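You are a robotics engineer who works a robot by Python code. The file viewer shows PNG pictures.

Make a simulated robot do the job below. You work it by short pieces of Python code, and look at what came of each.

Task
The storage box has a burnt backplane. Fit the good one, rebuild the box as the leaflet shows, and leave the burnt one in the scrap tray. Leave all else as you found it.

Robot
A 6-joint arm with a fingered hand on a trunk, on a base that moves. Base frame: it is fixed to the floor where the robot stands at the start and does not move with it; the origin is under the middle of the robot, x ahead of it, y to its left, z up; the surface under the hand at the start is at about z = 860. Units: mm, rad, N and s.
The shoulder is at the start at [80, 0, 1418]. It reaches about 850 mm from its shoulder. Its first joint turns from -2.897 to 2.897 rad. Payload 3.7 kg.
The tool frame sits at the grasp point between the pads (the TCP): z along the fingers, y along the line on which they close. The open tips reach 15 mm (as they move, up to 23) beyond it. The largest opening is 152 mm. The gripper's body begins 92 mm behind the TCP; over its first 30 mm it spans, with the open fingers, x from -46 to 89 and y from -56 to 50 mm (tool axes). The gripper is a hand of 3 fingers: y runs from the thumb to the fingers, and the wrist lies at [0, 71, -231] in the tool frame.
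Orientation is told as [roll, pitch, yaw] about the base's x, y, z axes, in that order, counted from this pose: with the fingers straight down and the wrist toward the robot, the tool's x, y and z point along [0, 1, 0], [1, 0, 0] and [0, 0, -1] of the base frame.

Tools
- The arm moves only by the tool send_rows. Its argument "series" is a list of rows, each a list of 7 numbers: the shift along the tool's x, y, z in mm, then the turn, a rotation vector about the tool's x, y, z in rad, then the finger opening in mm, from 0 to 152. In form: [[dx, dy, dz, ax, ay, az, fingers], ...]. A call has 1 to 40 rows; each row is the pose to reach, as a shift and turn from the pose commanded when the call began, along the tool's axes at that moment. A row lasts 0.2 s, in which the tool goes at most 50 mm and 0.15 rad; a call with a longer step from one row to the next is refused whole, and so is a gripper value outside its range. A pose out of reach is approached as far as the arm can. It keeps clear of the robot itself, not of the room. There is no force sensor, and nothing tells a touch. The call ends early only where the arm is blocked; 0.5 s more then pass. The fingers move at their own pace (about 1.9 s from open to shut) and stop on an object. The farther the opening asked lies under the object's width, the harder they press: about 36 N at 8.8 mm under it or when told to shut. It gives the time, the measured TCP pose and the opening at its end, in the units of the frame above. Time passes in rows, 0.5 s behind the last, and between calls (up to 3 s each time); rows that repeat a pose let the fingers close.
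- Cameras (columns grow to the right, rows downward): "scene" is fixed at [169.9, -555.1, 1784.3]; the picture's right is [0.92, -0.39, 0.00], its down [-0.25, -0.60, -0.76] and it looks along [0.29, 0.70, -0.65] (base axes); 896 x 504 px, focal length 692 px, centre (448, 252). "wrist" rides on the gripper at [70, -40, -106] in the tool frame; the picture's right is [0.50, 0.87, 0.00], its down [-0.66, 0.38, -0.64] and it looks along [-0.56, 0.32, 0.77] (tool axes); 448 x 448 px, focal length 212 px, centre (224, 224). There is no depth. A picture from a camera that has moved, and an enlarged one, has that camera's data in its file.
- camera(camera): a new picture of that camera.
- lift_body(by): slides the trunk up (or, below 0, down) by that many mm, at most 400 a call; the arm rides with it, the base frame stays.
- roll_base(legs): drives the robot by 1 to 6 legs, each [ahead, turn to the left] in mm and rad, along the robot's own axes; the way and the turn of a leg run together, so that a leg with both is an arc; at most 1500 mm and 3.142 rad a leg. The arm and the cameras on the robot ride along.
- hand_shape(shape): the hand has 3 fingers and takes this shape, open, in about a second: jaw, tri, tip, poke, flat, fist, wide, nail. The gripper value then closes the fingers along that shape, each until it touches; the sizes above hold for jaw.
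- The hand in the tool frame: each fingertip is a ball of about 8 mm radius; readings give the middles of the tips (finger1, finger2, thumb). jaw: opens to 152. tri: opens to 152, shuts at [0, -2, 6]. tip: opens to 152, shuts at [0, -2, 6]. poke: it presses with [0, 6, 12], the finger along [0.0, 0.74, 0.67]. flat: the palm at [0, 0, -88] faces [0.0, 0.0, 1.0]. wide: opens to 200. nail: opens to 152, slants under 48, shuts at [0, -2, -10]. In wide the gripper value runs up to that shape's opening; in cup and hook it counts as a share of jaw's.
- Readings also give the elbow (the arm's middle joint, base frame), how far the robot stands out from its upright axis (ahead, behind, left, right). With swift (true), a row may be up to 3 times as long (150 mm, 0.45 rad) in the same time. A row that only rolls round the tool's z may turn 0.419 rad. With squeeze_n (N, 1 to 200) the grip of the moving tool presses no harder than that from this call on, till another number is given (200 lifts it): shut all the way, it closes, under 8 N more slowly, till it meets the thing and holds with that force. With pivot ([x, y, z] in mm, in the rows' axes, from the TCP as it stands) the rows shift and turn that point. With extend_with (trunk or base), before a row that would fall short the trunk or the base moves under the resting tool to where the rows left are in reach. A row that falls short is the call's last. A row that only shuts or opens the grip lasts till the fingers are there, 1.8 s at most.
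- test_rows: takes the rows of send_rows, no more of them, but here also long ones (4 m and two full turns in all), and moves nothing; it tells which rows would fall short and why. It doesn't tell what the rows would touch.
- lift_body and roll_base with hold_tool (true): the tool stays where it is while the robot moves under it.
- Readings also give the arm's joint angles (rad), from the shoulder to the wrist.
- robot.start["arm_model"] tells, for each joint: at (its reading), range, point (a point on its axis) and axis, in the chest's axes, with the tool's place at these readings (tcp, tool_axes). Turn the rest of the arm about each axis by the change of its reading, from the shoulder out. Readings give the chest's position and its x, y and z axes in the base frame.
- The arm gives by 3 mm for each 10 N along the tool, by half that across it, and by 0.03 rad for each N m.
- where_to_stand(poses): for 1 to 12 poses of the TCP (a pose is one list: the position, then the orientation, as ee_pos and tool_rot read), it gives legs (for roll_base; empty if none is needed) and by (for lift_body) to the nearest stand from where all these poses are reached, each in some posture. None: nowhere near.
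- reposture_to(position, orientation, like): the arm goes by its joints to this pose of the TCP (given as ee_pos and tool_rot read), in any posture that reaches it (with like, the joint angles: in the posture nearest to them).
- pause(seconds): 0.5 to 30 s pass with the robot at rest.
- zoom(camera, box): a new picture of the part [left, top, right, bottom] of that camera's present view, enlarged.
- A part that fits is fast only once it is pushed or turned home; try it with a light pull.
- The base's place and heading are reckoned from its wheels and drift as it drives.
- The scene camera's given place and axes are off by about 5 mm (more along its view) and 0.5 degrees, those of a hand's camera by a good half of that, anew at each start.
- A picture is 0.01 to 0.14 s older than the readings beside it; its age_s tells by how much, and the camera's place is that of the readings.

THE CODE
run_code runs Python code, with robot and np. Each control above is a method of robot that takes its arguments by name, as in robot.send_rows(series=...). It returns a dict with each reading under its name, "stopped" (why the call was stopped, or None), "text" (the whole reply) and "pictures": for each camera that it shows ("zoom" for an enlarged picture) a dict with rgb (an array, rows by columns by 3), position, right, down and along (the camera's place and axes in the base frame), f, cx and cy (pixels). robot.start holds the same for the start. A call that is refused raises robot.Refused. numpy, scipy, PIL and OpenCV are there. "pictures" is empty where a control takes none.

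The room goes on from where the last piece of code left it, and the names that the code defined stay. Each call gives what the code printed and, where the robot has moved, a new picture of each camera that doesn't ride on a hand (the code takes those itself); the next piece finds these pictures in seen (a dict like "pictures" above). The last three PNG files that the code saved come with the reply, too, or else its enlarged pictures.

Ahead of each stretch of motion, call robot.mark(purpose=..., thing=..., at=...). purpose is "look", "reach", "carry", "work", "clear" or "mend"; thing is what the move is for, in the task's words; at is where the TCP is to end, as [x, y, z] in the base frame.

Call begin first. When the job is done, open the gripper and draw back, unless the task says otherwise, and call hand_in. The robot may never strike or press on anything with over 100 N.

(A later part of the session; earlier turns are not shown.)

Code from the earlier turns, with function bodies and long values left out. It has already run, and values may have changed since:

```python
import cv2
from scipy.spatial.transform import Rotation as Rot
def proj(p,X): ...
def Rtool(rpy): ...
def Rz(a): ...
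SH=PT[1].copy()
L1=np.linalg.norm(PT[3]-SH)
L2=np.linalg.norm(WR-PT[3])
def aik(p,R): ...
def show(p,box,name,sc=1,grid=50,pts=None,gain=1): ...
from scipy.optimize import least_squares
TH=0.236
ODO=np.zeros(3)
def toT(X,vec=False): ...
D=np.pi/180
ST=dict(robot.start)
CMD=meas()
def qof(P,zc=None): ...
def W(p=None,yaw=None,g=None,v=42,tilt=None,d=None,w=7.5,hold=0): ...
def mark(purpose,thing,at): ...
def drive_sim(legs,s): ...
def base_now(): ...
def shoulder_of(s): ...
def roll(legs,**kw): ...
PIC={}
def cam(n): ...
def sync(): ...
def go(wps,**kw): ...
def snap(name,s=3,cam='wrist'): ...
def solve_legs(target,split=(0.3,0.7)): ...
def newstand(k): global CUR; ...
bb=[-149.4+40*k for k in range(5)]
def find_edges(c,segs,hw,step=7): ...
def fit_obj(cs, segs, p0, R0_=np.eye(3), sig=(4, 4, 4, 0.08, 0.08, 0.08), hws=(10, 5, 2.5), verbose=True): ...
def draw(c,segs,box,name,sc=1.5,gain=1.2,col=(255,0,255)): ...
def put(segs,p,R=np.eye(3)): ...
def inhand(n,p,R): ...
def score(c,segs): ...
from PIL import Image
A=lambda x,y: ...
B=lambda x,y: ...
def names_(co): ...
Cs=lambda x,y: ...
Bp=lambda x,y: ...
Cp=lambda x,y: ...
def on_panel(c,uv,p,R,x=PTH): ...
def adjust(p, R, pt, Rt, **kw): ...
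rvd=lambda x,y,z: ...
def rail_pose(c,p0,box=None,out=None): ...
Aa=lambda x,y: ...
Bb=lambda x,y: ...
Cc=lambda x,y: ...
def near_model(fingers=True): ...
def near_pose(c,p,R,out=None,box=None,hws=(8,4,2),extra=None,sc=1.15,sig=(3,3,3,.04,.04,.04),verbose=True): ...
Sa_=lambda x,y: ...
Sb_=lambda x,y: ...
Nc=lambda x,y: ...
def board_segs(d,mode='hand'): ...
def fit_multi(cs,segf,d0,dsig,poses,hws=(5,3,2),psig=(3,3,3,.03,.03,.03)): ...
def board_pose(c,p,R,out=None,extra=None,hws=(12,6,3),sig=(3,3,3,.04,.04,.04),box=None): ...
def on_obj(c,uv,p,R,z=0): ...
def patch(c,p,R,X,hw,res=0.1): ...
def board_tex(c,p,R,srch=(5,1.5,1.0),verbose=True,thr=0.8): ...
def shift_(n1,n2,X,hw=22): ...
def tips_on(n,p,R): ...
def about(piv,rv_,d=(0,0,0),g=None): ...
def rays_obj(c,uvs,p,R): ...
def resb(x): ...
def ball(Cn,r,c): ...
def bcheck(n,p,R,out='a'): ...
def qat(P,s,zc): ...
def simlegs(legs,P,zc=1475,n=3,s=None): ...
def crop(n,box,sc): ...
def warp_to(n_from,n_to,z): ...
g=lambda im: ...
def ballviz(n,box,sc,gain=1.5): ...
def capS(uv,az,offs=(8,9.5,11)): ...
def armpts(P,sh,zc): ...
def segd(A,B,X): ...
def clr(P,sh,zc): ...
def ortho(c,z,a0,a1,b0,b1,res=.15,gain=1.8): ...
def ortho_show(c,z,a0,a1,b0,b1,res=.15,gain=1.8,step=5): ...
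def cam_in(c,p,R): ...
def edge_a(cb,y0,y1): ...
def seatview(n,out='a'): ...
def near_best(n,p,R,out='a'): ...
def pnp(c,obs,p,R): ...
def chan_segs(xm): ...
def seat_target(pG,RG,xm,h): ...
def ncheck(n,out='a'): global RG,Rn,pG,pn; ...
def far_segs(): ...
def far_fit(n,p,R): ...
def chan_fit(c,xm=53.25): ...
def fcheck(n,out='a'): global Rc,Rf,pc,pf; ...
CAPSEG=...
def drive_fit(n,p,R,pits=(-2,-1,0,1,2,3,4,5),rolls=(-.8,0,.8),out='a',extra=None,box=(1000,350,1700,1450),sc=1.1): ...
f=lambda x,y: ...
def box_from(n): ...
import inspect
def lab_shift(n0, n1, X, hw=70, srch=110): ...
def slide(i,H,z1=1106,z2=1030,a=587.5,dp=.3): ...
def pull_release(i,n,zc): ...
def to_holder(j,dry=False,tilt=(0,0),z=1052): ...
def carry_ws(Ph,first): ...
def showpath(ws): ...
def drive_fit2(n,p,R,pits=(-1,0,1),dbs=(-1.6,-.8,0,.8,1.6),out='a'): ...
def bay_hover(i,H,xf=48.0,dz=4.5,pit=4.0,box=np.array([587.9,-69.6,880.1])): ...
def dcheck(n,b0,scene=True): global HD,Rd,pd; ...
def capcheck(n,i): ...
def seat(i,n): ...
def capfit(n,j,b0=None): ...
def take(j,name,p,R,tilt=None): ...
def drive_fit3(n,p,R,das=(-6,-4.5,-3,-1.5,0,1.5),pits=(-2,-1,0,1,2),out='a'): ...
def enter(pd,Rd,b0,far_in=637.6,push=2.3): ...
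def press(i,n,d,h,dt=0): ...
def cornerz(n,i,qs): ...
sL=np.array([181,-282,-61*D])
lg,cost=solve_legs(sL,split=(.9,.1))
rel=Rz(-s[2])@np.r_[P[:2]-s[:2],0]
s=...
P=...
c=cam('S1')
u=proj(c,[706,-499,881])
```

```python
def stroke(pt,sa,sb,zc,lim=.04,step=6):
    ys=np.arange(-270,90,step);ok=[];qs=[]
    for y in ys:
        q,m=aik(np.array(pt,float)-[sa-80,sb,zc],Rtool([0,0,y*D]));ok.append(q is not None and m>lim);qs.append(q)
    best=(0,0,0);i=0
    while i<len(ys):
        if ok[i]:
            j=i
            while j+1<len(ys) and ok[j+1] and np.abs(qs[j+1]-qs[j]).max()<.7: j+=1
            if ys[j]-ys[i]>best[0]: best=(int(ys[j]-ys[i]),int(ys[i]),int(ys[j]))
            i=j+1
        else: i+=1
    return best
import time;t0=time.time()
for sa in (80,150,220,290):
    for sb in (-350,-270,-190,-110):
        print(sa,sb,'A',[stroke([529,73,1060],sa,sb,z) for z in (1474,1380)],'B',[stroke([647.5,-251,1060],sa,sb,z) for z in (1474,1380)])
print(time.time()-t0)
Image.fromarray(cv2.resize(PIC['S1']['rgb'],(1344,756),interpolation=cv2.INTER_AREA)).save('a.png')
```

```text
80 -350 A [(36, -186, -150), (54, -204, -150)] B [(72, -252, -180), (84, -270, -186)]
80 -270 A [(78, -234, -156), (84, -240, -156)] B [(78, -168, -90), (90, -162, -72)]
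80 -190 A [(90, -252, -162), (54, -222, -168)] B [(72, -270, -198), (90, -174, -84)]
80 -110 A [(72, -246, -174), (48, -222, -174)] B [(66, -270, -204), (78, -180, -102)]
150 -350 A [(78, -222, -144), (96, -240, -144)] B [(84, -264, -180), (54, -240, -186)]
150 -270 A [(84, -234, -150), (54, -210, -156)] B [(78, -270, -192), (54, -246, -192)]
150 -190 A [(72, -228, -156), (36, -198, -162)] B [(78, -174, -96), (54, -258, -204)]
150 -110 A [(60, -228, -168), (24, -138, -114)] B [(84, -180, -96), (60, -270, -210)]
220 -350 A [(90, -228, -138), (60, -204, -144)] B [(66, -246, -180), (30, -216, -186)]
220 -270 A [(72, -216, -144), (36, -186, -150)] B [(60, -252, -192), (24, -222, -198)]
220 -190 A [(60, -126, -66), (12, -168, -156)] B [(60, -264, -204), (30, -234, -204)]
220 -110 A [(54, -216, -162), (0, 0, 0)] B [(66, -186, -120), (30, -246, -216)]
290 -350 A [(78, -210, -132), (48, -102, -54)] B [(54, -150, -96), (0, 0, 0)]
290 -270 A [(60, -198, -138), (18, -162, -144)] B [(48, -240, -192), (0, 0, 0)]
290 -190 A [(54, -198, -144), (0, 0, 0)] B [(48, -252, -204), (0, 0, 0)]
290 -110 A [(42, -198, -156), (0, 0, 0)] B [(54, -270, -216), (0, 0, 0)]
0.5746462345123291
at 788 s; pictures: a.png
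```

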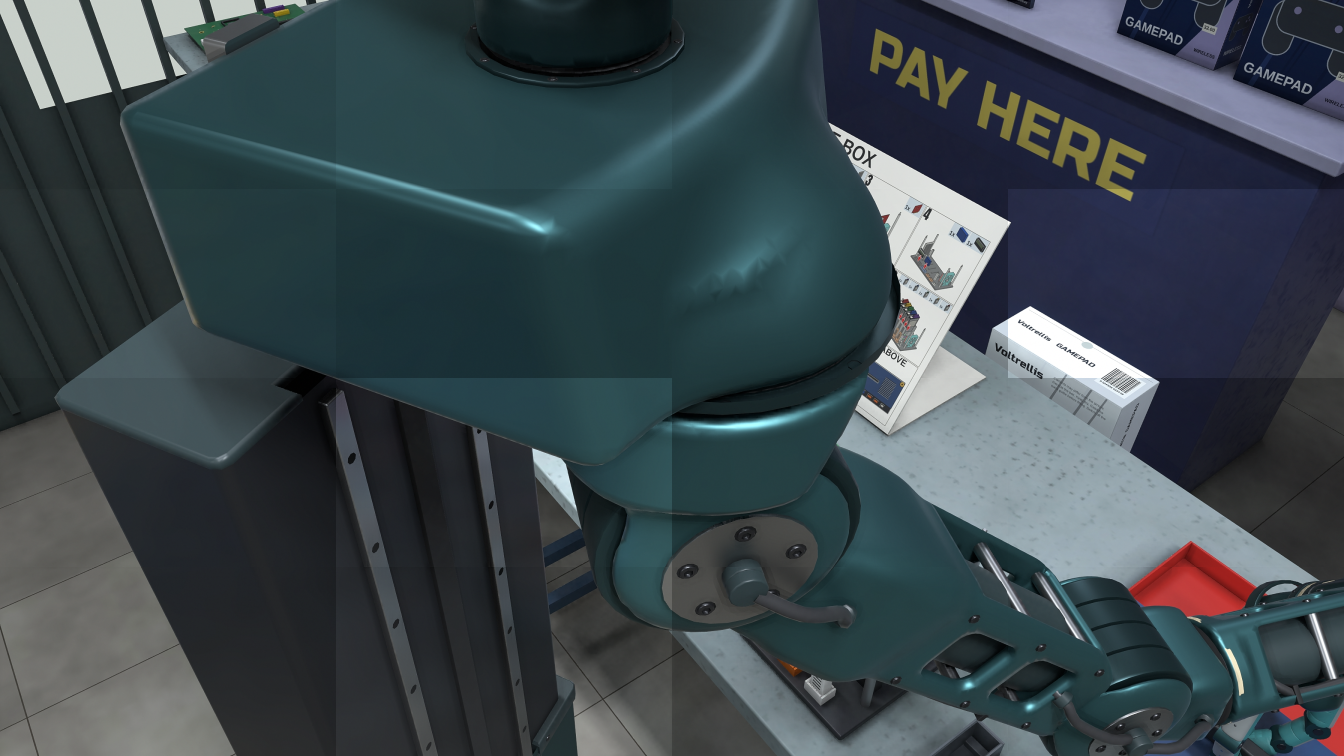

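```python
def stroke(pt,sa,sb,zc,lim=.04,step=3):
    ys=np.arange(-200,30,step);ok=[]
    for y in ys:
        q,m=aik(np.array(pt,float)-[sa-80,sb,zc],Rtool([0,0,y*D]));ok.append(q is not None and m>lim and q[6]>0)
    ys=ys[np.array(ok)]
    return (int(ys[-1]-ys[0]),int(ys[0])) if len(ys) else (0,0)
def bestz(pt,yaw,sa,sb,lim=.08):
    for zc in range(1474,1100,-10):
        q,m=aik(np.array(pt,float)-[sa-80,sb,zc],Rtool([0,0,yaw*D]))
        if q is not None and m>lim and q[6]>0: return zc
    return 0
def mm(pt,yaw,sa,sb,zc=1474):
    q,m=aik(np.array(pt,float)-[sa-80,sb,zc],Rtool([0,0,yaw*D]));return round(float(m),2) if q is not None and q[6]>0 else -1
for sa in (130,160,190,220):
    for sb in (-270,-240,-210,-180,-150):
        print(sa,sb,'A',stroke([529,73,1060],sa,sb,1474),stroke([529,73,1060],sa,sb,1420),'B',stroke([647.5,-251,1060],sa,sb,1474),stroke([647.5,-251,1060],sa,sb,1420),'trunk: lid',bestz([706.5,-529.6,896],-150,sa,sb),bestz([706.5,-469,896],-90,sa,sb),'nutB',bestz([582,-645,875],-150,sa,sb),'nutA',bestz([508,-643.5,875],-150,sa,sb),'box -150',mm([588,-121,1058],-150,sa,sb),mm([588,-121,1100],-150,sa,sb),'-90',mm([588,-57,1058],-90,sa,sb),mm([588,-57,1100],-90,sa,sb))
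for k in PIC:
    if k[0]=='S' and 'st' in PIC[k] and PIC[k]['st']['t']<660:
        x,y,h=PIC[k]['st']['robot x, y, heading'];s=np.r_[toT([x,y,0])[:2],h-TH+ODO[2]];print(k,s[:2].round(),round(s[2]/D),shoulder_of(s).round(),PIC[k]['st']['chest position'][2],PIC[k]['cmd'][:4].round())
```

```text
130 -270 A (96, -128) (78, -128) B (90, -167) (72, -164) trunk: lid 1204 0 nutB 1294 nutA 1404 box -150 0.07 0.05 -90 0.3 0.2
130 -240 A (87, -131) (69, -128) B (90, -170) (72, -167) trunk: lid 0 0 nutB 1214 nutA 1354 box -150 0.12 0.1 -90 0.25 0.15
130 -210 A (81, -134) (63, -131) B (90, -173) (75, -173) trunk: lid 0 0 nutB 0 nutA 1294 box -150 0.18 0.15 -90 0.2 0.11
130 -180 A (75, -137) (57, -134) B (93, -176) (75, -176) trunk: lid 0 0 nutB 0 nutA 1204 box -150 0.24 0.2 -90 0.16 0.06
130 -150 A (72, -140) (54, -137) B (96, -179) (78, -179) trunk: lid 0 0 nutB 0 nutA 0 box -150 0.3 0.25 -90 0.11 0.02
160 -270 A (84, -125) (69, -125) B (81, -167) (63, -164) trunk: lid 1314 0 nutB 1344 nutA 1434 box -150 0.04 0.02 -90 0.26 0.16
160 -240 A (78, -128) (60, -125) B (78, -170) (63, -167) trunk: lid 1254 0 nutB 1284 nutA 1394 box -150 0.1 0.07 -90 0.21 0.11
160 -210 A (72, -131) (57, -128) B (78, -173) (63, -170) trunk: lid 0 0 nutB 1184 nutA 1344 box -150 0.16 0.13 -90 0.16 0.06
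160 -180 A (69, -134) (51, -131) B (81, -176) (66, -176) trunk: lid 0 0 nutB 0 nutA 1264 box -150 0.22 0.18 -90 0.11 0.02
160 -150 A (66, -137) (48, -134) B (81, -179) (66, -179) trunk: lid 0 0 nutB 0 nutA 0 box -150 0.28 0.24 -90 0.07 -0.03
190 -270 A (75, -122) (63, -122) B (69, -164) (54, -164) trunk: lid 1374 0 nutB 1384 nutA 1454 box -150 0.02 -0.0 -90 0.22 0.12
190 -240 A (72, -125) (54, -122) B (72, -170) (54, -167) trunk: lid 1334 0 nutB 1334 nutA 1414 box -150 0.08 0.05 -90 0.17 0.07
190 -210 A (66, -128) (48, -125) B (72, -173) (54, -170) trunk: lid 1284 0 nutB 1274 nutA 1374 box -150 0.14 0.11 -90 0.12 0.02
190 -180 A (63, -131) (45, -128) B (72, -176) (57, -176) trunk: lid 1184 0 nutB 0 nutA 1314 box -150 0.21 0.16 -90 0.07 -0.02
190 -150 A (60, -134) (39, -131) B (72, -179) (57, -179) trunk: lid 0 0 nutB 0 nutA 1214 box -150 0.27 0.22 -90 0.03 -0.07
220 -270 A (72, -119) (57, -119) B (63, -164) (48, -164) trunk: lid 1424 1344 nutB 1414 nutA 1474 box -150 -0.01 -0.03 -90 0.19 0.09
220 -240 A (66, -122) (48, -119) B (66, -170) (45, -167) trunk: lid 1394 0 nutB 1374 nutA 1444 box -150 0.05 0.03 -90 0.14 0.04
220 -210 A (63, -125) (42, -122) B (66, -173) (45, -170) trunk: lid 1354 0 nutB 1314 nutA 1394 box -150 0.12 0.09 -90 0.09 -0.01
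220 -180 A (60, -128) (39, -125) B (66, -176) (48, -176) trunk: lid 1294 0 nutB 1234 nutA 1344 box -150 0.19 0.15 -90 0.04 -0.06
220 -150 A (57, -131) (33, -128) B (69, -182) (48, -179) trunk: lid 1194 0 nutB 0 nutA 1264 box -150 0.26 0.19 -90 -0.0 -0.1
S1 [ 180. -284.] -62 [ 218. -354.] 1471.6 [ 718. -501.  970. -119.]
S2 [  13. -167.] -37 [  77. -216.] 1474.6 [ 591. -148. 1098. -150.]
S3 [  13. -167.] -37 [  77. -216.] 1473.7 [ 529. -348. 1019. -120.]
S4 [  13. -167.] -37 [  77. -216.] 1473.6 [ 639.  -89. 1034. -120.]
S5 [ 214. -126.] 13 [ 291. -108.] 1472.5 [ 636.  -88. 1033. -120.]
S6 [ 213. -126.] 13 [ 291. -108.] 1475.1 [ 543.  -50. 1027. -120.]
S7 [ 213. -126.] 13 [ 291. -108.] 1395.1 [ 732.  332.  977. -120.]
S8 [ 213. -126.] 13 [ 291. -108.] 1476.2 [ 608.  -70.  908. -120.]
S9 [ 213. -126.] 13 [ 291. -108.] 1475.7 [ 608.  -69.  892. -120.]
S10 [ 213. -126.] 13 [ 291. -108.] 1476.5 [ 601.  -68.  894. -120.]
S11 [ 213. -126.] 13 [ 291. -108.] 1473.8 [ 597.  -68.  892. -120.]
S12 [ 213. -126.] 13 [ 291. -108.] 1475.2 [ 586.  -69.  903. -120.]
S200 [ 213. -126.] 13 [ 291. -108.] 1475.2 [ 586.  -69.  903. -120.]
S201 [ 213. -126.] 13 [ 291. -108.] 1474.0 [ 586.  -69.  884. -120.]
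S202 [ 213. -126.] 13 [ 291. -108.] 1476.4 [ 790. -270. 1075. -122.]
S203 [ 216. -126.] 13 [ 294. -107.] 1475.8 [ 583.  -64.  887. -118.]
S204 [ 216. -126.] 13 [ 294. -107.] 1475.3 [ 583.  -65.  881. -118.]
S205 [ 216. -126.] 13 [ 294. -107.] 1474.7 [ 537.  -50. 1053. -120.]
S206 [ 216. -126.] 13 [ 294. -107.] 1473.8 [ 537.  -46.  981. -120.]
S207 [ 216. -126.] 13 [ 294. -107.] 1474.5 [ 646.  -69. 1052. -120.]
S208 [ 216. -126.] 13 [ 294. -107.] 1472.8 [ 646.  -69.  983. -119.]
at 788 s; pictures: none, as the robot has not moved
```

```python
def sil(im,c,P,sh,zc,sc):
    S_,E,w=armpts(P,sh,zc);pts=[]
    def cap(A,B,r):
        for f in np.linspace(0,1,25):
            X=A+f*(B-A);d=(X-c['position'])@c['along'];u=proj(c,X)*sc;cv2.circle(im,(int(u[0]),int(u[1])),int(r*c['f']*sc/d),(255,0,255),1)
    cap(S_+[0,0,60],S_+[0,0,190],100);cap(S_,S_,85);cap(S_,E,60);cap(E,w,50);cap(w,P[:3]+[0,0,100],55)
    return im
ims=[]
for k,sh in (('S1',[218,-354]),('S2',[77,-216]),('S5',[291,-108])):
    c=cam(k);sc=896/c['rgb'].shape[1];im=cv2.resize(c['rgb'],(896,504),interpolation=cv2.INTER_AREA).copy();ims.append(sil(im,c,PIC[k]['cmd'],sh,PIC[k]['st']['chest position'][2],sc))
c=cam('S0');sc=896/c['rgb'].shape[1]
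for sh in ([200,-225],[220,-190],[170,-245]):
    im=cv2.resize(c['rgb'],(896,504),interpolation=cv2.INTER_AREA).copy();ims.append(sil(im,c,np.array([588,-121,1075,-150,0,0,0]),sh,1474,sc))
Image.fromarray(np.hstack([np.vstack(ims[:3]),np.vstack(ims[3:])])).save('a.png')
```

```text
at 788 s; pictures: a.png
```

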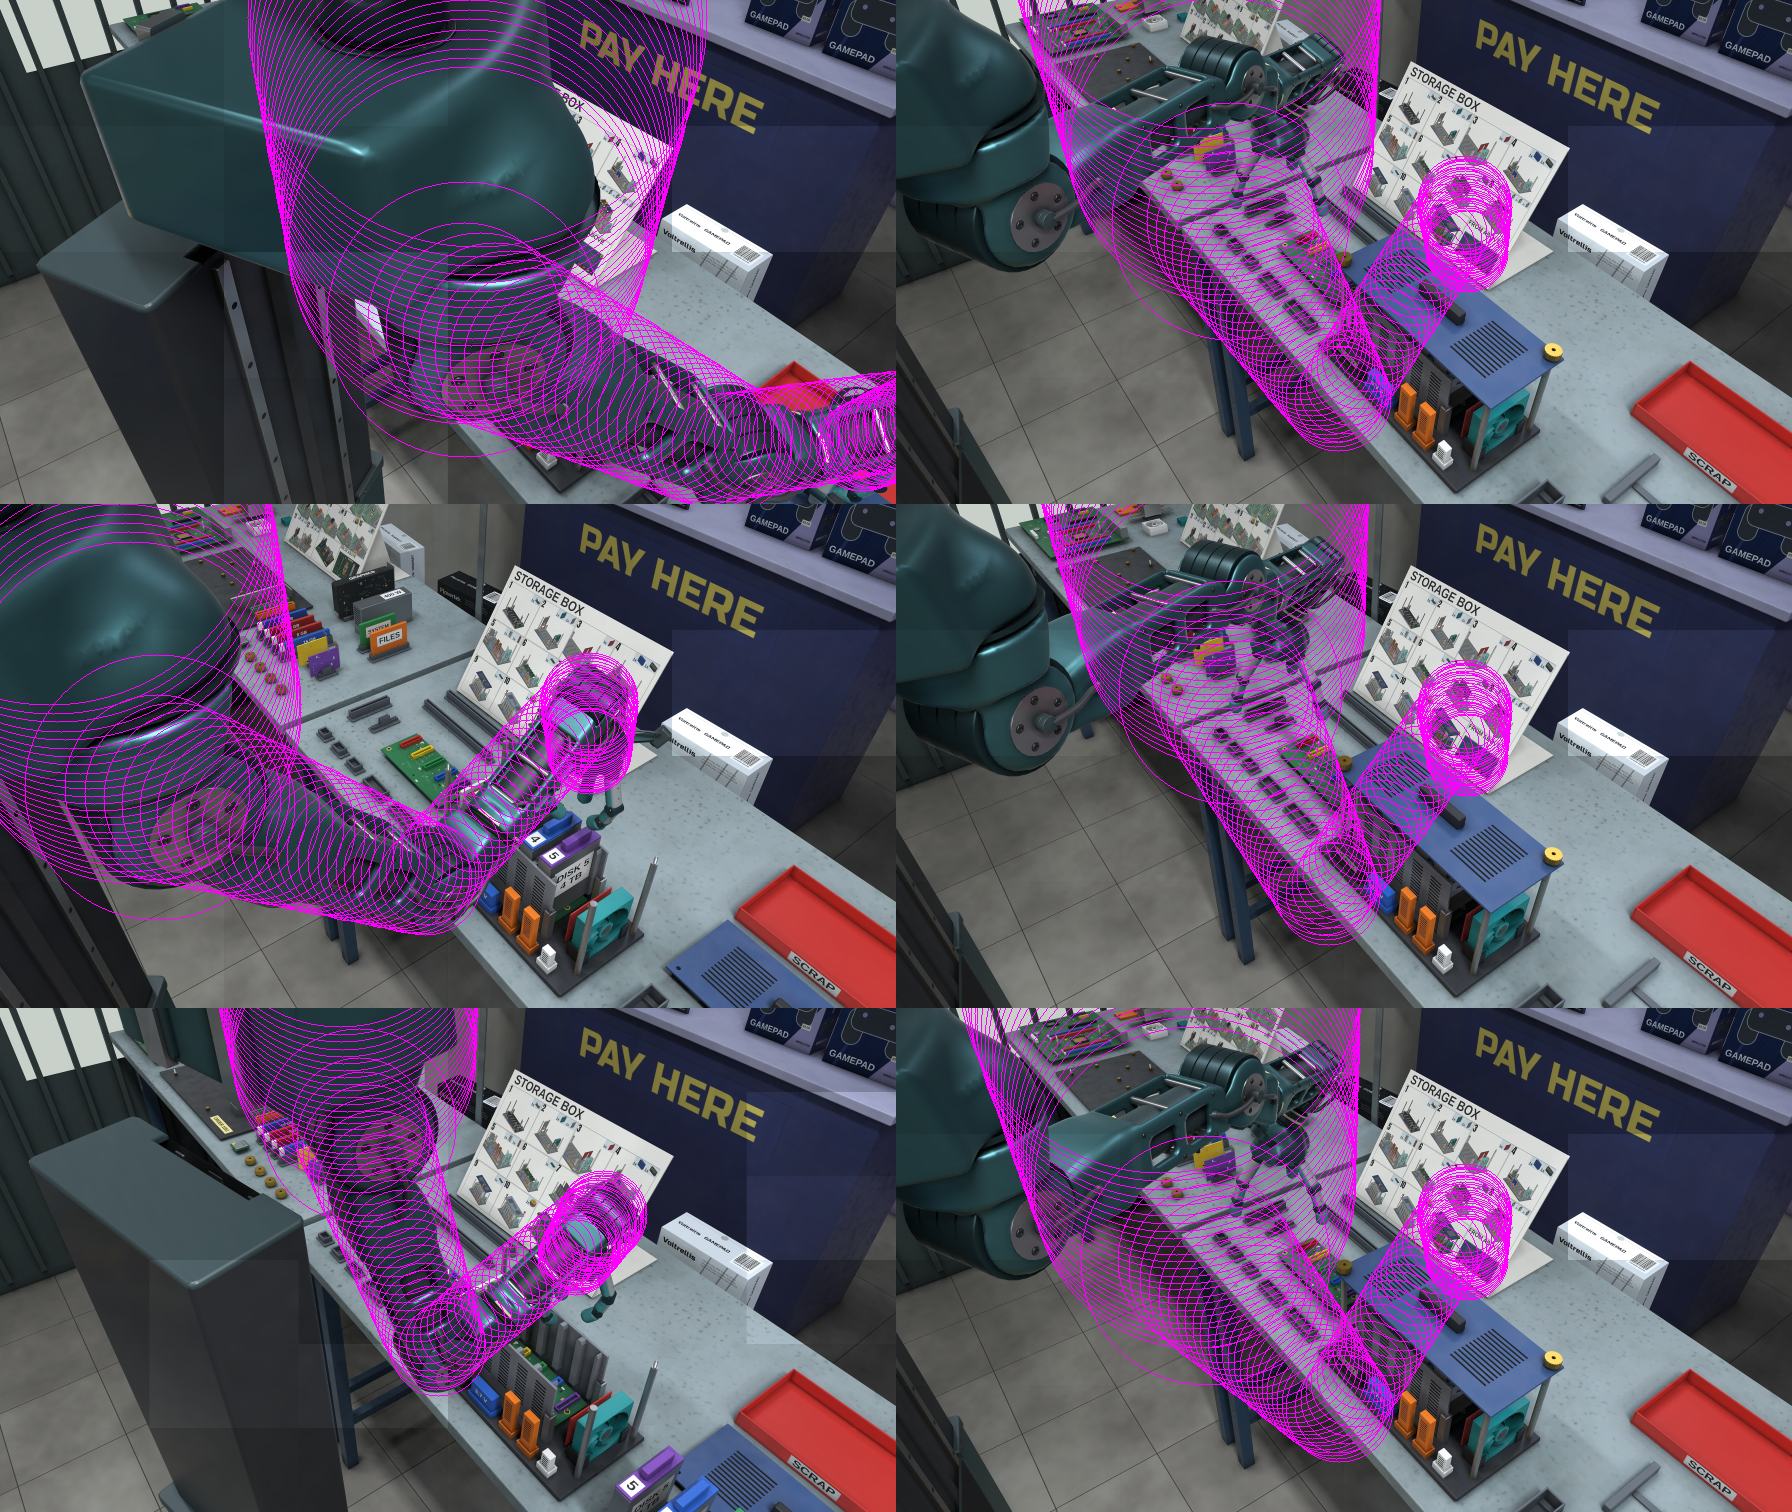

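```python
c=cam('S0')
Image.fromarray(ortho_show(c,1043.4,505,675,-280,100,.25,1.0,step=10)).save('a.png')
c=cam('lid6')
Image.fromarray(ortho_show(c,881.4,620,790,-690,-310,.25,1.2,step=10)).save('b.png')
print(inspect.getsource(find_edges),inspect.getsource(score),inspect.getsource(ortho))
import re
t=robot.start.get('text','');print(t[:3000])
```

```text
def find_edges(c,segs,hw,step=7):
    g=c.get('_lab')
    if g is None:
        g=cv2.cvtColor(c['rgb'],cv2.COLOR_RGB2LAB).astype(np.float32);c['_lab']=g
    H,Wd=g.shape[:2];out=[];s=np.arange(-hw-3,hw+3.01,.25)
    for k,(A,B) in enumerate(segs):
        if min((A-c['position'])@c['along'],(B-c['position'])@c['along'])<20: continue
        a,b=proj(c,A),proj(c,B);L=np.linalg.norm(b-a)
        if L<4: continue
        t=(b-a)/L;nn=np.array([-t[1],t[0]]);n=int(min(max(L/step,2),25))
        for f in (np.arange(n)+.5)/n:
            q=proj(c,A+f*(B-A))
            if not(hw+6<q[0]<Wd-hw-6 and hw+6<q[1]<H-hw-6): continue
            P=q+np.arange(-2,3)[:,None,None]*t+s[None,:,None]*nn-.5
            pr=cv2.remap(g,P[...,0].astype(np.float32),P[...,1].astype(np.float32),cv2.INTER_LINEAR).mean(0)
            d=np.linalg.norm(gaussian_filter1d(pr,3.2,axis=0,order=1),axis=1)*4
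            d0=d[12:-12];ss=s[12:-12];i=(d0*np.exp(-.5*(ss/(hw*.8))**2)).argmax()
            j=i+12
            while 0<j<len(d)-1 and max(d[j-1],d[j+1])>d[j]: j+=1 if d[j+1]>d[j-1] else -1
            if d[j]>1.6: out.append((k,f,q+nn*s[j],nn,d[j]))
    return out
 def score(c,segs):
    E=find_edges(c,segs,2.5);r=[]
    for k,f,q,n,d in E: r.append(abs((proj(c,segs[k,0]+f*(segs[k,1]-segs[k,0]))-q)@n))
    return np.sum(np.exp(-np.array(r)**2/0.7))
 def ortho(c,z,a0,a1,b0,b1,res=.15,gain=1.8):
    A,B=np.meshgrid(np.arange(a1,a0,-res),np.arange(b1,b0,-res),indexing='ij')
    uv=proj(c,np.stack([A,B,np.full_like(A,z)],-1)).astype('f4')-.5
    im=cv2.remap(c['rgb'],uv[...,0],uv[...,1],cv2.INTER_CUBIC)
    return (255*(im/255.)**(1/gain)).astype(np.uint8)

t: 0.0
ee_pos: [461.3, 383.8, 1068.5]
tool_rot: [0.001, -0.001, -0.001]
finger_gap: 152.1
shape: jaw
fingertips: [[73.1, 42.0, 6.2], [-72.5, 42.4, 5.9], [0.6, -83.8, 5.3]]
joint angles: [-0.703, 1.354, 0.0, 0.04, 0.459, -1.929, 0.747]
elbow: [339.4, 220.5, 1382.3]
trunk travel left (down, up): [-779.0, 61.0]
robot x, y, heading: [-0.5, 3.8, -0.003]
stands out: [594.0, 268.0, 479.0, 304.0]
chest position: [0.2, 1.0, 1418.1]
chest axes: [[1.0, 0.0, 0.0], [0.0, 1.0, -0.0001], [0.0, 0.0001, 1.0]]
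at 788 s; pictures: a.png, b.png
```

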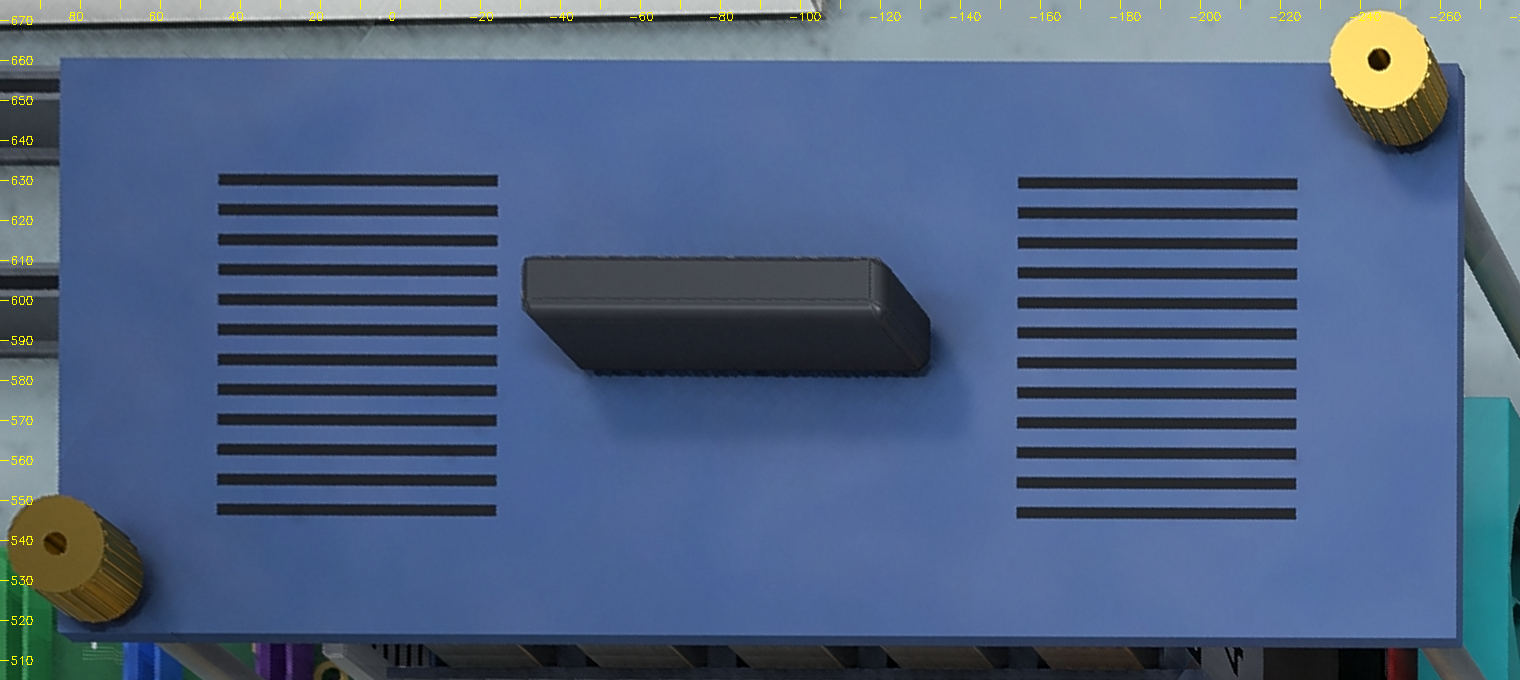

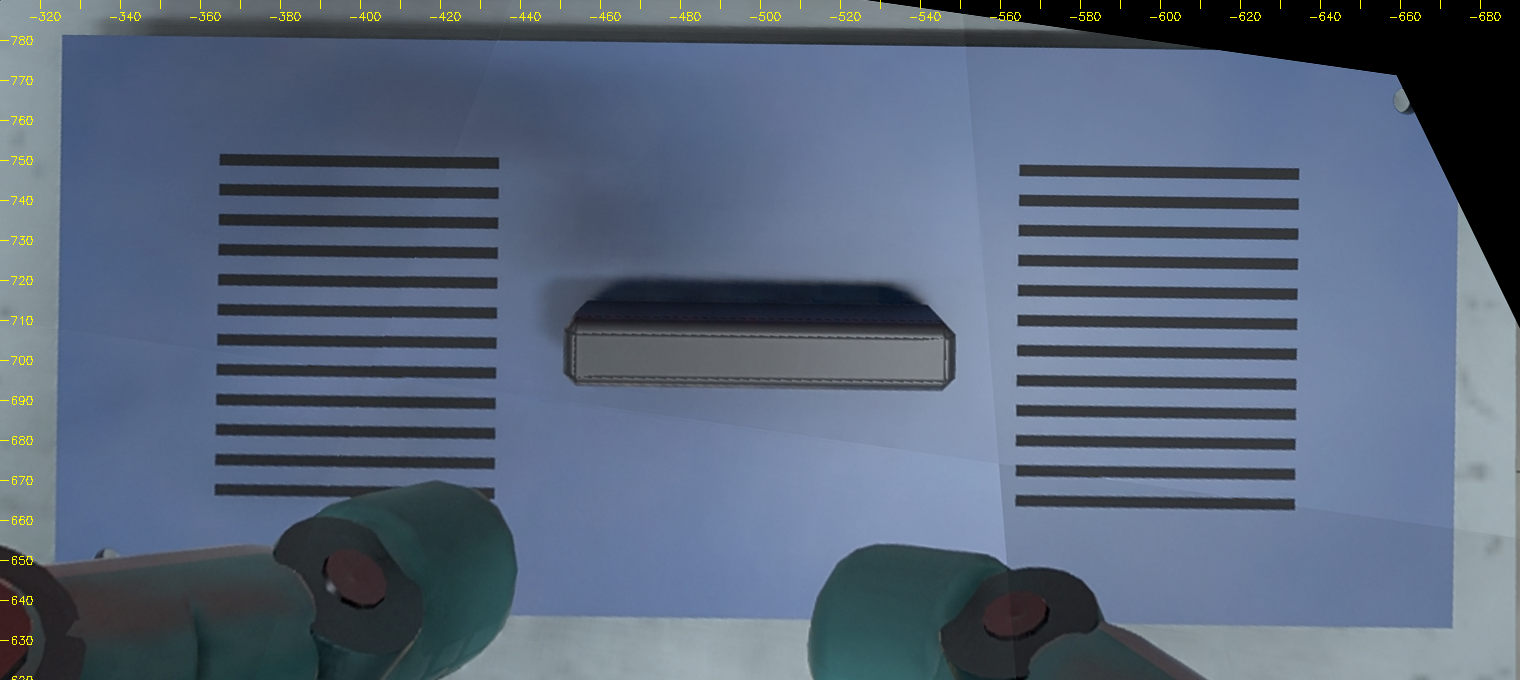

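```python
LX,LY=71.8,174.8
def lid_samples():
    S=[]  # point, outward direction (from blue to not-blue), kind
    for sy in (-1,1):
        for k in range(12):
            x=-41.25+7.5*k
            for y in (70,85,100,115,130):
                for s in (-1,1): S.append(([x+s*1.45,sy*y,0],[-s,0,0],0))
            for w_ in (-.5,0,.5):
                S.append(([x+w_,sy*65,0],[0,sy,0],1));S.append(([x+w_,sy*135,0],[0,-sy,0],1))
    for s in (-1,1):
        for y in np.linspace(-170,170,52): S.append(([s*LX,y,0],[s,0,0],2))
        for x in np.linspace(-68,68,24): S.append(([x,s*LY,0],[0,s,0],2))
    return np.array([s[0] for s in S],float),np.array([s[1] for s in S],float),np.array([s[2] for s in S])
LS,LN,LK=lid_samples()
def blueimg(c):
    if '_bl' not in c:
        f=cv2.GaussianBlur(c['rgb'].astype(np.float32),(0,0),.8);c['_bl']=f
    return c['_bl']
def samp(c,uv):
    f=blueimg(c);uv=uv.astype(np.float32)-.5;sh=uv.shape[:-1];u2=uv.reshape(-1,1,2) if uv.ndim==2 else uv
    return cv2.remap(f,u2[...,0],u2[...,1],cv2.INTER_LINEAR,borderValue=0).reshape(*sh,3)
def isblue(v): return (v[...,2]>v[...,1]*1.17)&(v[...,2]>v[...,0]*1.25)&(v[...,1]>v[...,0]*.98)&(v[...,2]>55)
def lid_edges(c,p,R,hw):
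    X=LS.copy();view=(c['position']-p)@R
    side=(LK==2)&(((view-LS)*LN).sum(1)>0);X[side,2]=-4      # the side face is seen: the outline is its lower edge
    s=np.linspace(-hw,hw,41);Pw=(X[:,None]+LN[:,None]*s[None,:,None])@R.T+p
    uv=proj(c,Pw);v=samp(c,uv);ok=((Pw[:,20]-c['position'])@c['along']>20)
    ok&=(uv.min((1,2))>3)&(uv[...,0].max(1)<c['rgb'].shape[1]-3)&(uv[...,1].max(1)<c['rgb'].shape[0]-3)
    out=[]
    for i in np.nonzero(ok)[0]:
        a,b=v[i,0],v[i,-1]
        if not isblue(a): continue
        if LK[i]<2:
            if b[2]>.62*a[2] or b[1]>b[0]*1.35+6: continue
            w=(v[i,:,2]-b[2])/(a[2]-b[2])
        else:
            if isblue(b) or (b[1]>b[0]*1.3): continue
            q=(v[i,:,2]-v[i,:,0])/(v[i].sum(1)+30);
            if q[0]-q[-1]<.05: continue
            if side[i]:
                d=np.abs(np.gradient(v[i,:,0]))*np.clip(1-np.abs(2*(q-q[-1])/(q[0]-q[-1])-1)**2+.15,0,1);j=d.argmax();lo,hi=max(j-2,0),min(j+3,41);t=(d[lo:hi]*s[lo:hi]).sum()/d[lo:hi].sum();out.append((i,t));continue
            e=a-b;w=(v[i]-b)@e/(e@e)
        j=np.nonzero((w[:-1]>=.5)&(w[1:]<.5))[0]
        if len(j)!=1: continue
        j=j[0];out.append((i,s[j]+(s[1]-s[0])*(w[j]-.5)/(w[j]-w[j+1])))
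    if not out: return None
    I=np.array([o[0] for o in out]);t=np.array([o[1] for o in out])
    q=proj(c,(X[I]+LN[I]*t[:,None])@R.T+p);T=np.cross([0,0,1],LN[I]);tv=proj(c,(X[I]+LN[I]*t[:,None]+T)@R.T+p)-q;tv/=np.linalg.norm(tv,axis=1)[:,None]
    return X[I],q,np.c_[-tv[:,1],tv[:,0]],I
def lid_refine(c,p,R,hws=(1.4,1.4,1.2),sig=(5,5,5,.1,.1,.1),sel=None,verbose=True):
    sig=np.array(sig,float);p0,R0_=np.array(p,float),R;x=np.zeros(6);f=lambda x:(p0+x[:3],Rot.from_rotvec(x[3:]).as_matrix()@R0_)
    for hw in hws:
        E=lid_edges(c,*f(x),hw)
        if E is None: return p,R,0
        X,q,n,I=E
        if sel is not None: k=sel(X);X,q,n,I=X[k],q[k],n[k],I[k]
        def res(x): p,R=f(x);return ((proj(c,X@R.T+p)-q)*n).sum(1)
        for it in range(4):
            w=1/np.sqrt(1+(res(x)/(3 if it<2 else 1))**2)
            x=least_squares(lambda x:np.r_[res(x)*w,x/sig],x,x_scale=sig).x
    r=res(x);p,R=f(x)
    if verbose: print('lid',p,'rot',Rot.from_matrix(R).as_rotvec()/D,'n',[int((LK[I]==k).sum()) for k in range(3)],'med',[round(float(np.median(np.abs(r[LK[I]==k]))),2) if (LK[I]==k).any() else None for k in range(3)],'A',p+R@[-59.85,161.9,0],'B',p+R@[59.85,-161.9,0])
    return p,R,int((np.abs(r)<1.2).sum())
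LIN=np.array([[-41.25+7.5*k,sy*y,0] for k in range(12) for sy in(-1,1) for y in (67,80,100,120,133)],float)
LBL=np.array([[-45+7.5*k,sy*y,0] for k in range(13) for sy in(-1,1) for y in (67,100,133)]+[[-41.25+7.5*k,sy*y,0] for k in range(12) for sy in(-1,1) for y in (62,138)]+[[s*48.75,sy*y,0] for s in(-1,1) for sy in(-1,1) for y in (67,80,90,100,110,120,133)],float)
def lid_coarse(c,p,R):
    a=samp(c,proj(c,LIN@R.T+p));b=samp(c,proj(c,LBL@R.T+p))
    dark=(a[:,2]<75)&(a[:,1]<a[:,0]*1.35+6)&(a.sum(1)>10)
    darkb=(b[:,2]<75)&(b[:,1]<b[:,0]*1.35+6)&(b.sum(1)>10)
    return dark.sum()-isblue(a).sum()+isblue(b).sum()-darkb.sum()
def lid_fit(n,p,R,rng=(6,6,2,1,1,1),piv=None,N=6000,**kw):
    c=cam(n);rs=np.random.RandomState(0);rng=np.array(rng,float);piv=np.array(p if piv is None else piv,float)
    def pose(x): dR=rvd(*x[3:]);return piv+dR@(p-piv)+x[:3],dR@R
    X=rs.uniform(-1,1,(N,6))*rng;X[0]=0;sc=np.array([lid_coarse(c,*pose(x)) for x in X]);best=[]
    for i in np.argsort(-sc)[:8]:
        x,s=X[i],sc[i]
        for k in range(300):
            y=x+rs.randn(6)*rng*(.15 if k<150 else .05);t=lid_coarse(c,*pose(y))
            if t>=s:x,s=y,t
        best.append((s,x))
    best.sort(key=lambda b:-b[0]);r=[lid_refine(c,*pose(x),verbose=False,**kw) for s,x in best[:3]];p_,R_,_=max(r,key=lambda r:r[2])
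    p_,R_,_=lid_refine(c,p_,R_,hws=(1.2,1.2),**kw);return p_,R_
def lid_segs():
    S=[[[sx*LX,-LY,0],[sx*LX,LY,0]] for sx in(-1,1)]+[[[-LX,sy*LY,0],[LX,sy*LY,0]] for sy in(-1,1)]
    S+=[[[-41.25+7.5*k,sy*65,0],[-41.25+7.5*k,sy*135,0]] for k in range(12) for sy in(-1,1)]
    for s in(-1,1):
        for k in range(8): S.append([[s*59.85+3.3*np.cos(k*np.pi/4),-s*161.9+3.3*np.sin(k*np.pi/4),0],[s*59.85+3.3*np.cos((k+1)*np.pi/4),-s*161.9+3.3*np.sin((k+1)*np.pi/4),0]])
    return np.array(S,float)
LSEG=lid_segs()
pL0,RL0,_=lid_refine(cam('S0'),[588.3,-89.3,1043.4],rvd(0,0,-.25))
pL0r,RL0r,_=lid_refine(cam('S0'),pL0,RL0,sel=lambda X:X[:,1]<-50)
for k in ('lid0','lid1'): lid_fit(k,pL0,RL0,rng=(3,3,2,.5,.5,.5),N=1500)
for k,p_,R_ in (('lid3',[584,-91,1087],np.eye(3)),('lid4',[707,-499,955],np.eye(3)),('lid5',[707,-499,881],np.eye(3)),('lid6',[706.5,-499,881.4],rvd(0,0,-.6))):
    p_,R_=lid_fit(k,np.array(p_,float),R_,rng=(4,4,4,3,3,1.5));H=inhand(k,p_,R_);print('  in hand',H[0],Rot.from_matrix(Rtool([0,0,-120*D])@H[1]).as_rotvec()/D)
p_,R_=lid_fit('Se1a',np.array([706.5,-499,881.4]),rvd(0,0,-.6),rng=(3,3,.5,.1,.1,.5),N=1500,sig=(5,5,.3,.002,.002,.1))
```

```text
lid [ 588.27  -89.28 1043.57] rot [-0.08  0.07 -0.3 ] n [240, 144, 120] med [0.12, 0.2, 0.34] A [ 529.25   72.93 1043.4 ] B [ 647.28 -251.48 1043.73]
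lid [ 588.45  -89.22 1043.27] rot [-0.17  0.03 -0.33] n [120, 72, 42] med [0.11, 0.15, 0.45] A [ 529.55   73.02 1042.82] B [ 647.36 -251.47 1043.72]
lid [ 587.62  -89.13 1043.27] rot [-0.05 -0.18 -0.05] n [135, 81, 86] med [0.19, 0.27, 0.38] A [ 527.9    72.82 1042.95] B [ 647.34 -251.08 1043.59]
lid [ 585.12  -88.09 1043.58] rot [ 0.   -0.01 -0.12] n [171, 96, 74] med [0.11, 0.25, 0.24] A [ 525.62   73.94 1043.58] B [ 644.62 -250.12 1043.57]
lid [ 583.4   -91.49 1086.3 ] rot [-2.18 -0.79 -1.11] n [174, 89, 70] med [0.1, 0.17, 0.27] A [ 526.74   71.4  1079.33] B [ 640.07 -254.39 1093.27]
  in hand [-10.41   2.06  15.47] [ 3.78 -2.78 -1.07]
lid [ 707.13 -498.88  954.17] rot [-0.37  0.3  -0.55] n [174, 89, 71] med [0.11, 0.13, 0.43] A [ 648.84 -336.42  953.43] B [ 765.42 -661.35  954.9 ]
  in hand [-10.36   1.98  15.53] [ 3.65 -2.88 -1.18]
lid [ 706.19 -498.63  881.47] rot [-0.01 -0.15 -0.7 ] n [175, 89, 78] med [0.17, 0.24, 0.48] A [ 648.33 -336.01  881.3 ] B [ 764.05 -661.26  881.63]
  in hand [-10.44   1.95  15.36] [ 4.04 -3.2  -1.29]
lid [ 707.2  -499.15  881.44] rot [-0.    0.03 -0.78] n [237, 144, 104] med [0.14, 0.21, 0.25] A [ 649.57 -336.45  881.45] B [ 764.83 -661.86  881.42]
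  in hand [ 25.49   2.01 120.02] [0.17 0.12 7.31]
lid [ 707.91 -499.37  881.06] rot [ 0.04  0.1  -0.96] n [114, 63, 53] med [0.08, 0.21, 0.24] A [ 650.78 -336.49  881.26] B [ 765.05 -662.25  880.86]
at 788 s; pictures: none, as the robot has not moved
```

```python
sync()
pull_release(4,'e1f',1033.5)
go([W([CMD[0],CMD[1],1062],v=14),W([578,-10,1110],tilt=[0,0],yaw=-124,g=40,v=30)])
mark('reach','lid',[706.5,-529.6,896])
m=snap('Sall',6,'scene');u=proj(cam('Sall'),[588,bb[2],1010]);show(m,(u[0]-480,u[1]-370,u[0]+430,u[1]+440),'c',sc=1.4,grid=100,gain=1.3)
CMD[3]+=3.4
roll([[80,.06]]);newstand(7);print(ST['text'][-400:])
```

```text
rows 5 min margin 0.56 at row 3 [ 577.72   10.9  1035.8  -120.08] q [-1.02, 0.61, 0.0, 1.28, 0.42, -1.3, 2.44] max dq 0.01
t 789.2 stop None meas [ 576.96   10.79 1034.16 -120.18   -0.45   -2.78   15.  ] err [-0.77 -0.12 -1.64 -0.1   0.05  0.3 ] trunk 1475.0 q [-1.019, 0.595, 0.0, 1.306, 0.417, -1.311, 2.45] tips [[10.7, 6.2, 4.8], [-9.2, 4.9, 5.2], [0.6, -12.4, 4.5]]
px [ 0. -0.] da,dz [0. 0.] corr 1.00
rows 5 min margin 0.55 at row 0 [ 577.72   10.9  1035.25 -120.08] q [-1.02, 0.6, 0.0, 1.31, 0.42, -1.31, 2.45] max dq 0.00
t 791.5 stop None meas [ 576.98   12.34 1036.15 -120.27   -0.33   -3.12   28.4 ] err [-0.75  1.43  1.85 -0.19  0.17 -0.04] trunk 1475.5 q [-1.021, 0.597, 0.0, 1.306, 0.415, -1.307, 2.452] tips [[18.1, 10.0, 6.8], [-19.1, 11.6, 6.5], [-0.4, -21.5, 5.8]]
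rows 6 min margin 0.41 at row 5 [ 578.  -10. 1110. -124.] q [-0.97, 0.68, 0.0, 1.46, 0.41, -1.55, 2.59] max dq 0.07
t 793.7 stop None meas [ 579.17  -10.35 1109.27 -123.98    0.05   -0.12   40.3 ] err [ 1.17 -0.35 -0.73  0.02  0.05 -0.12] trunk 1475.5 q [-0.972, 0.677, 0.0, 1.45, 0.412, -1.545, 2.583] tips [[24.5, 13.7, 6.9], [-24.0, 13.5, 5.8], [0.4, -27.5, 6.3]]
t 795.3 stop None meas [ 634.42  -26.98 1108.75 -120.62    0.17   -0.07   40.3 ] err [ 1.25 -1.08  0.24 -0.    0.03  0.04] trunk 1477.0 q [-0.97, 0.679, 0.0, 1.443, 0.414, -1.541, 2.581] tips [[24.5, 13.7, 6.9], [-24.0, 13.5, 5.8], [0.4, -27.5, 6.3]]
base [  75.24 -212.82] -34.86266810406068 shoulder [ 140.88 -258.55]
, 6.9], [-24.0, 13.5, 5.8], [0.4, -27.5, 6.3]]
joint angles: [-0.97, 0.679, 0.0, 1.443, 0.414, -1.541, 2.581]
elbow: [401.3, -76.0, 1232.1]
trunk travel left (down, up): [-835.0, 5.0]
robot x, y, heading: [122.8, -189.8, -0.359]
stands out: [441.0, 268.0, 542.0, 304.0]
chest position: [128.6, -189.8, 1477.0]
chest axes: [[0.9365, -0.3508, -0.0011], [0.3508, 0.9365, -0.0006], [0.0013, 0.0001, 1.0]]
at 795 s; pictures: scene, c.png
```

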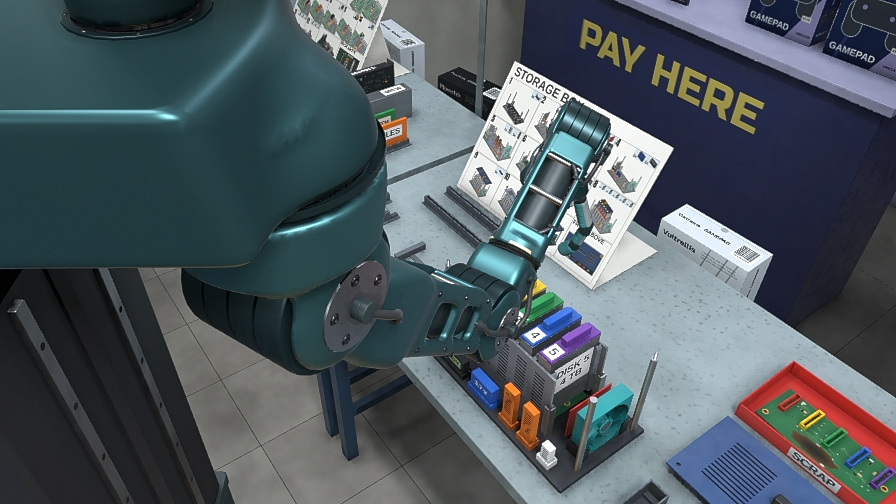

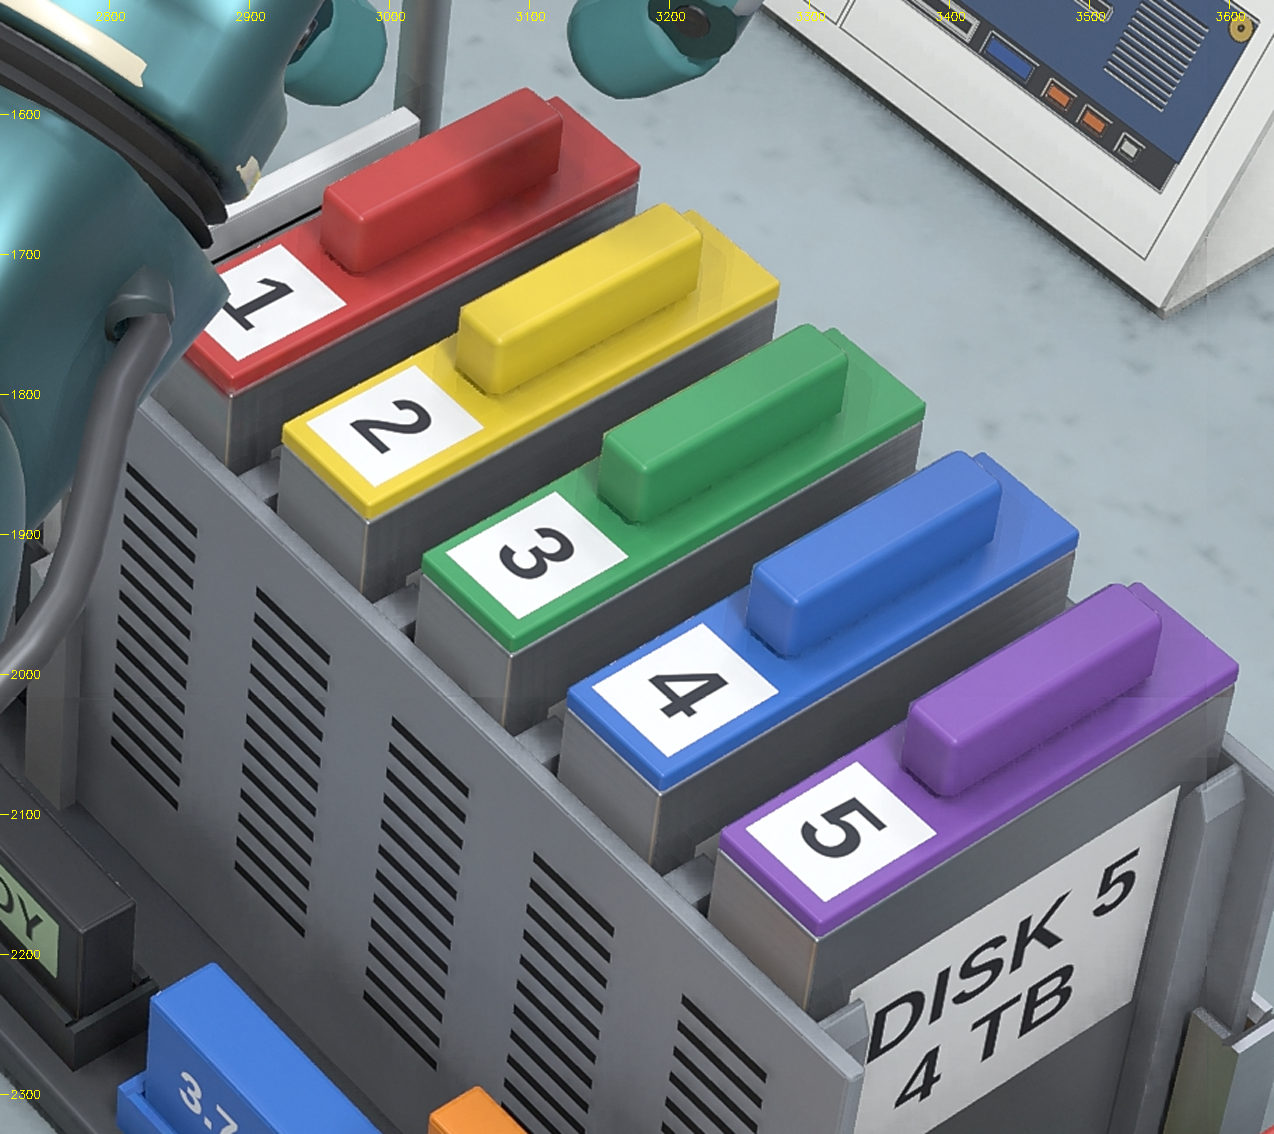

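```python
snap('w7',6);c=cam('w7')
segs=np.vstack([put(CAPSEG[[0,1,2,4]],np.array([587.4,b,1020.3]),rvd(0,0,-.1)) for b in bb])
ctr=np.array([587.4,-69.4,1020.3]);best=[]
for da in (-2,0,2):
    for db in (-2,0,2):
        p,R=fit_obj(c,segs-ctr,ctr+[da,db,0],sig=(4,4,1,.003,.003,.02),hws=(8,4,2),verbose=False);best.append((score(c,put(segs-ctr,p,R)),p,R))
s,p,R=max(best,key=lambda r:r[0]);print(s,p,Rot.from_matrix(R).as_rotvec()/D)
draw(c,put(segs-ctr,p,R),(700,700,2600,2000),'a',sc=.7,gain=1.2)
sh=shoulder_of(base_now());print(sh,L1+L2,SH)
for zc_ in range(1280,1130,-20):
    P=np.array([707.0,-529.6,896,-150.8,0,0,0]);print(zc_,[round(float(qof(P+[0,0,dz,0,0,0,0],zc_)[1]),3) for dz in (0,35)],clr(P,sh,zc_))
```

```text
206.3480749152243 [ 585.84  -68.38 1018.98] [ 0.03 -0.12  0.04]
[ 140.88 -258.55] 607.1468277673075 [79.9 -0.2  0.1]
1280 [0.03, 0.109] (array([ 426., -431., 1193.]), 120, 'drv0_575')
1260 [0.077, 0.146] (array([ 421., -428., 1158.]), 111, 'drv1_575')
1240 [0.119, 0.175] (array([ 420., -427., 1132.]), 104, 'drv1_575')
1220 [0.154, 0.199] (array([ 420., -427., 1113.]), 94, 'drv2_500')
1200 [0.182, 0.215] (array([ 421., -428., 1097.]), 82, 'drv2_500')
1180 [0.203, 0.225] (array([ 423., -429., 1084.]), 73, 'drv2_500')
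1160 [0.218, 0.228] (array([ 424., -430., 1072.]), 64, 'drv2_500')
1140 [0.226, 0.224] (array([ 427., -432., 1061.]), 56, 'drv2_500')
at 795 s; pictures: a.png
```

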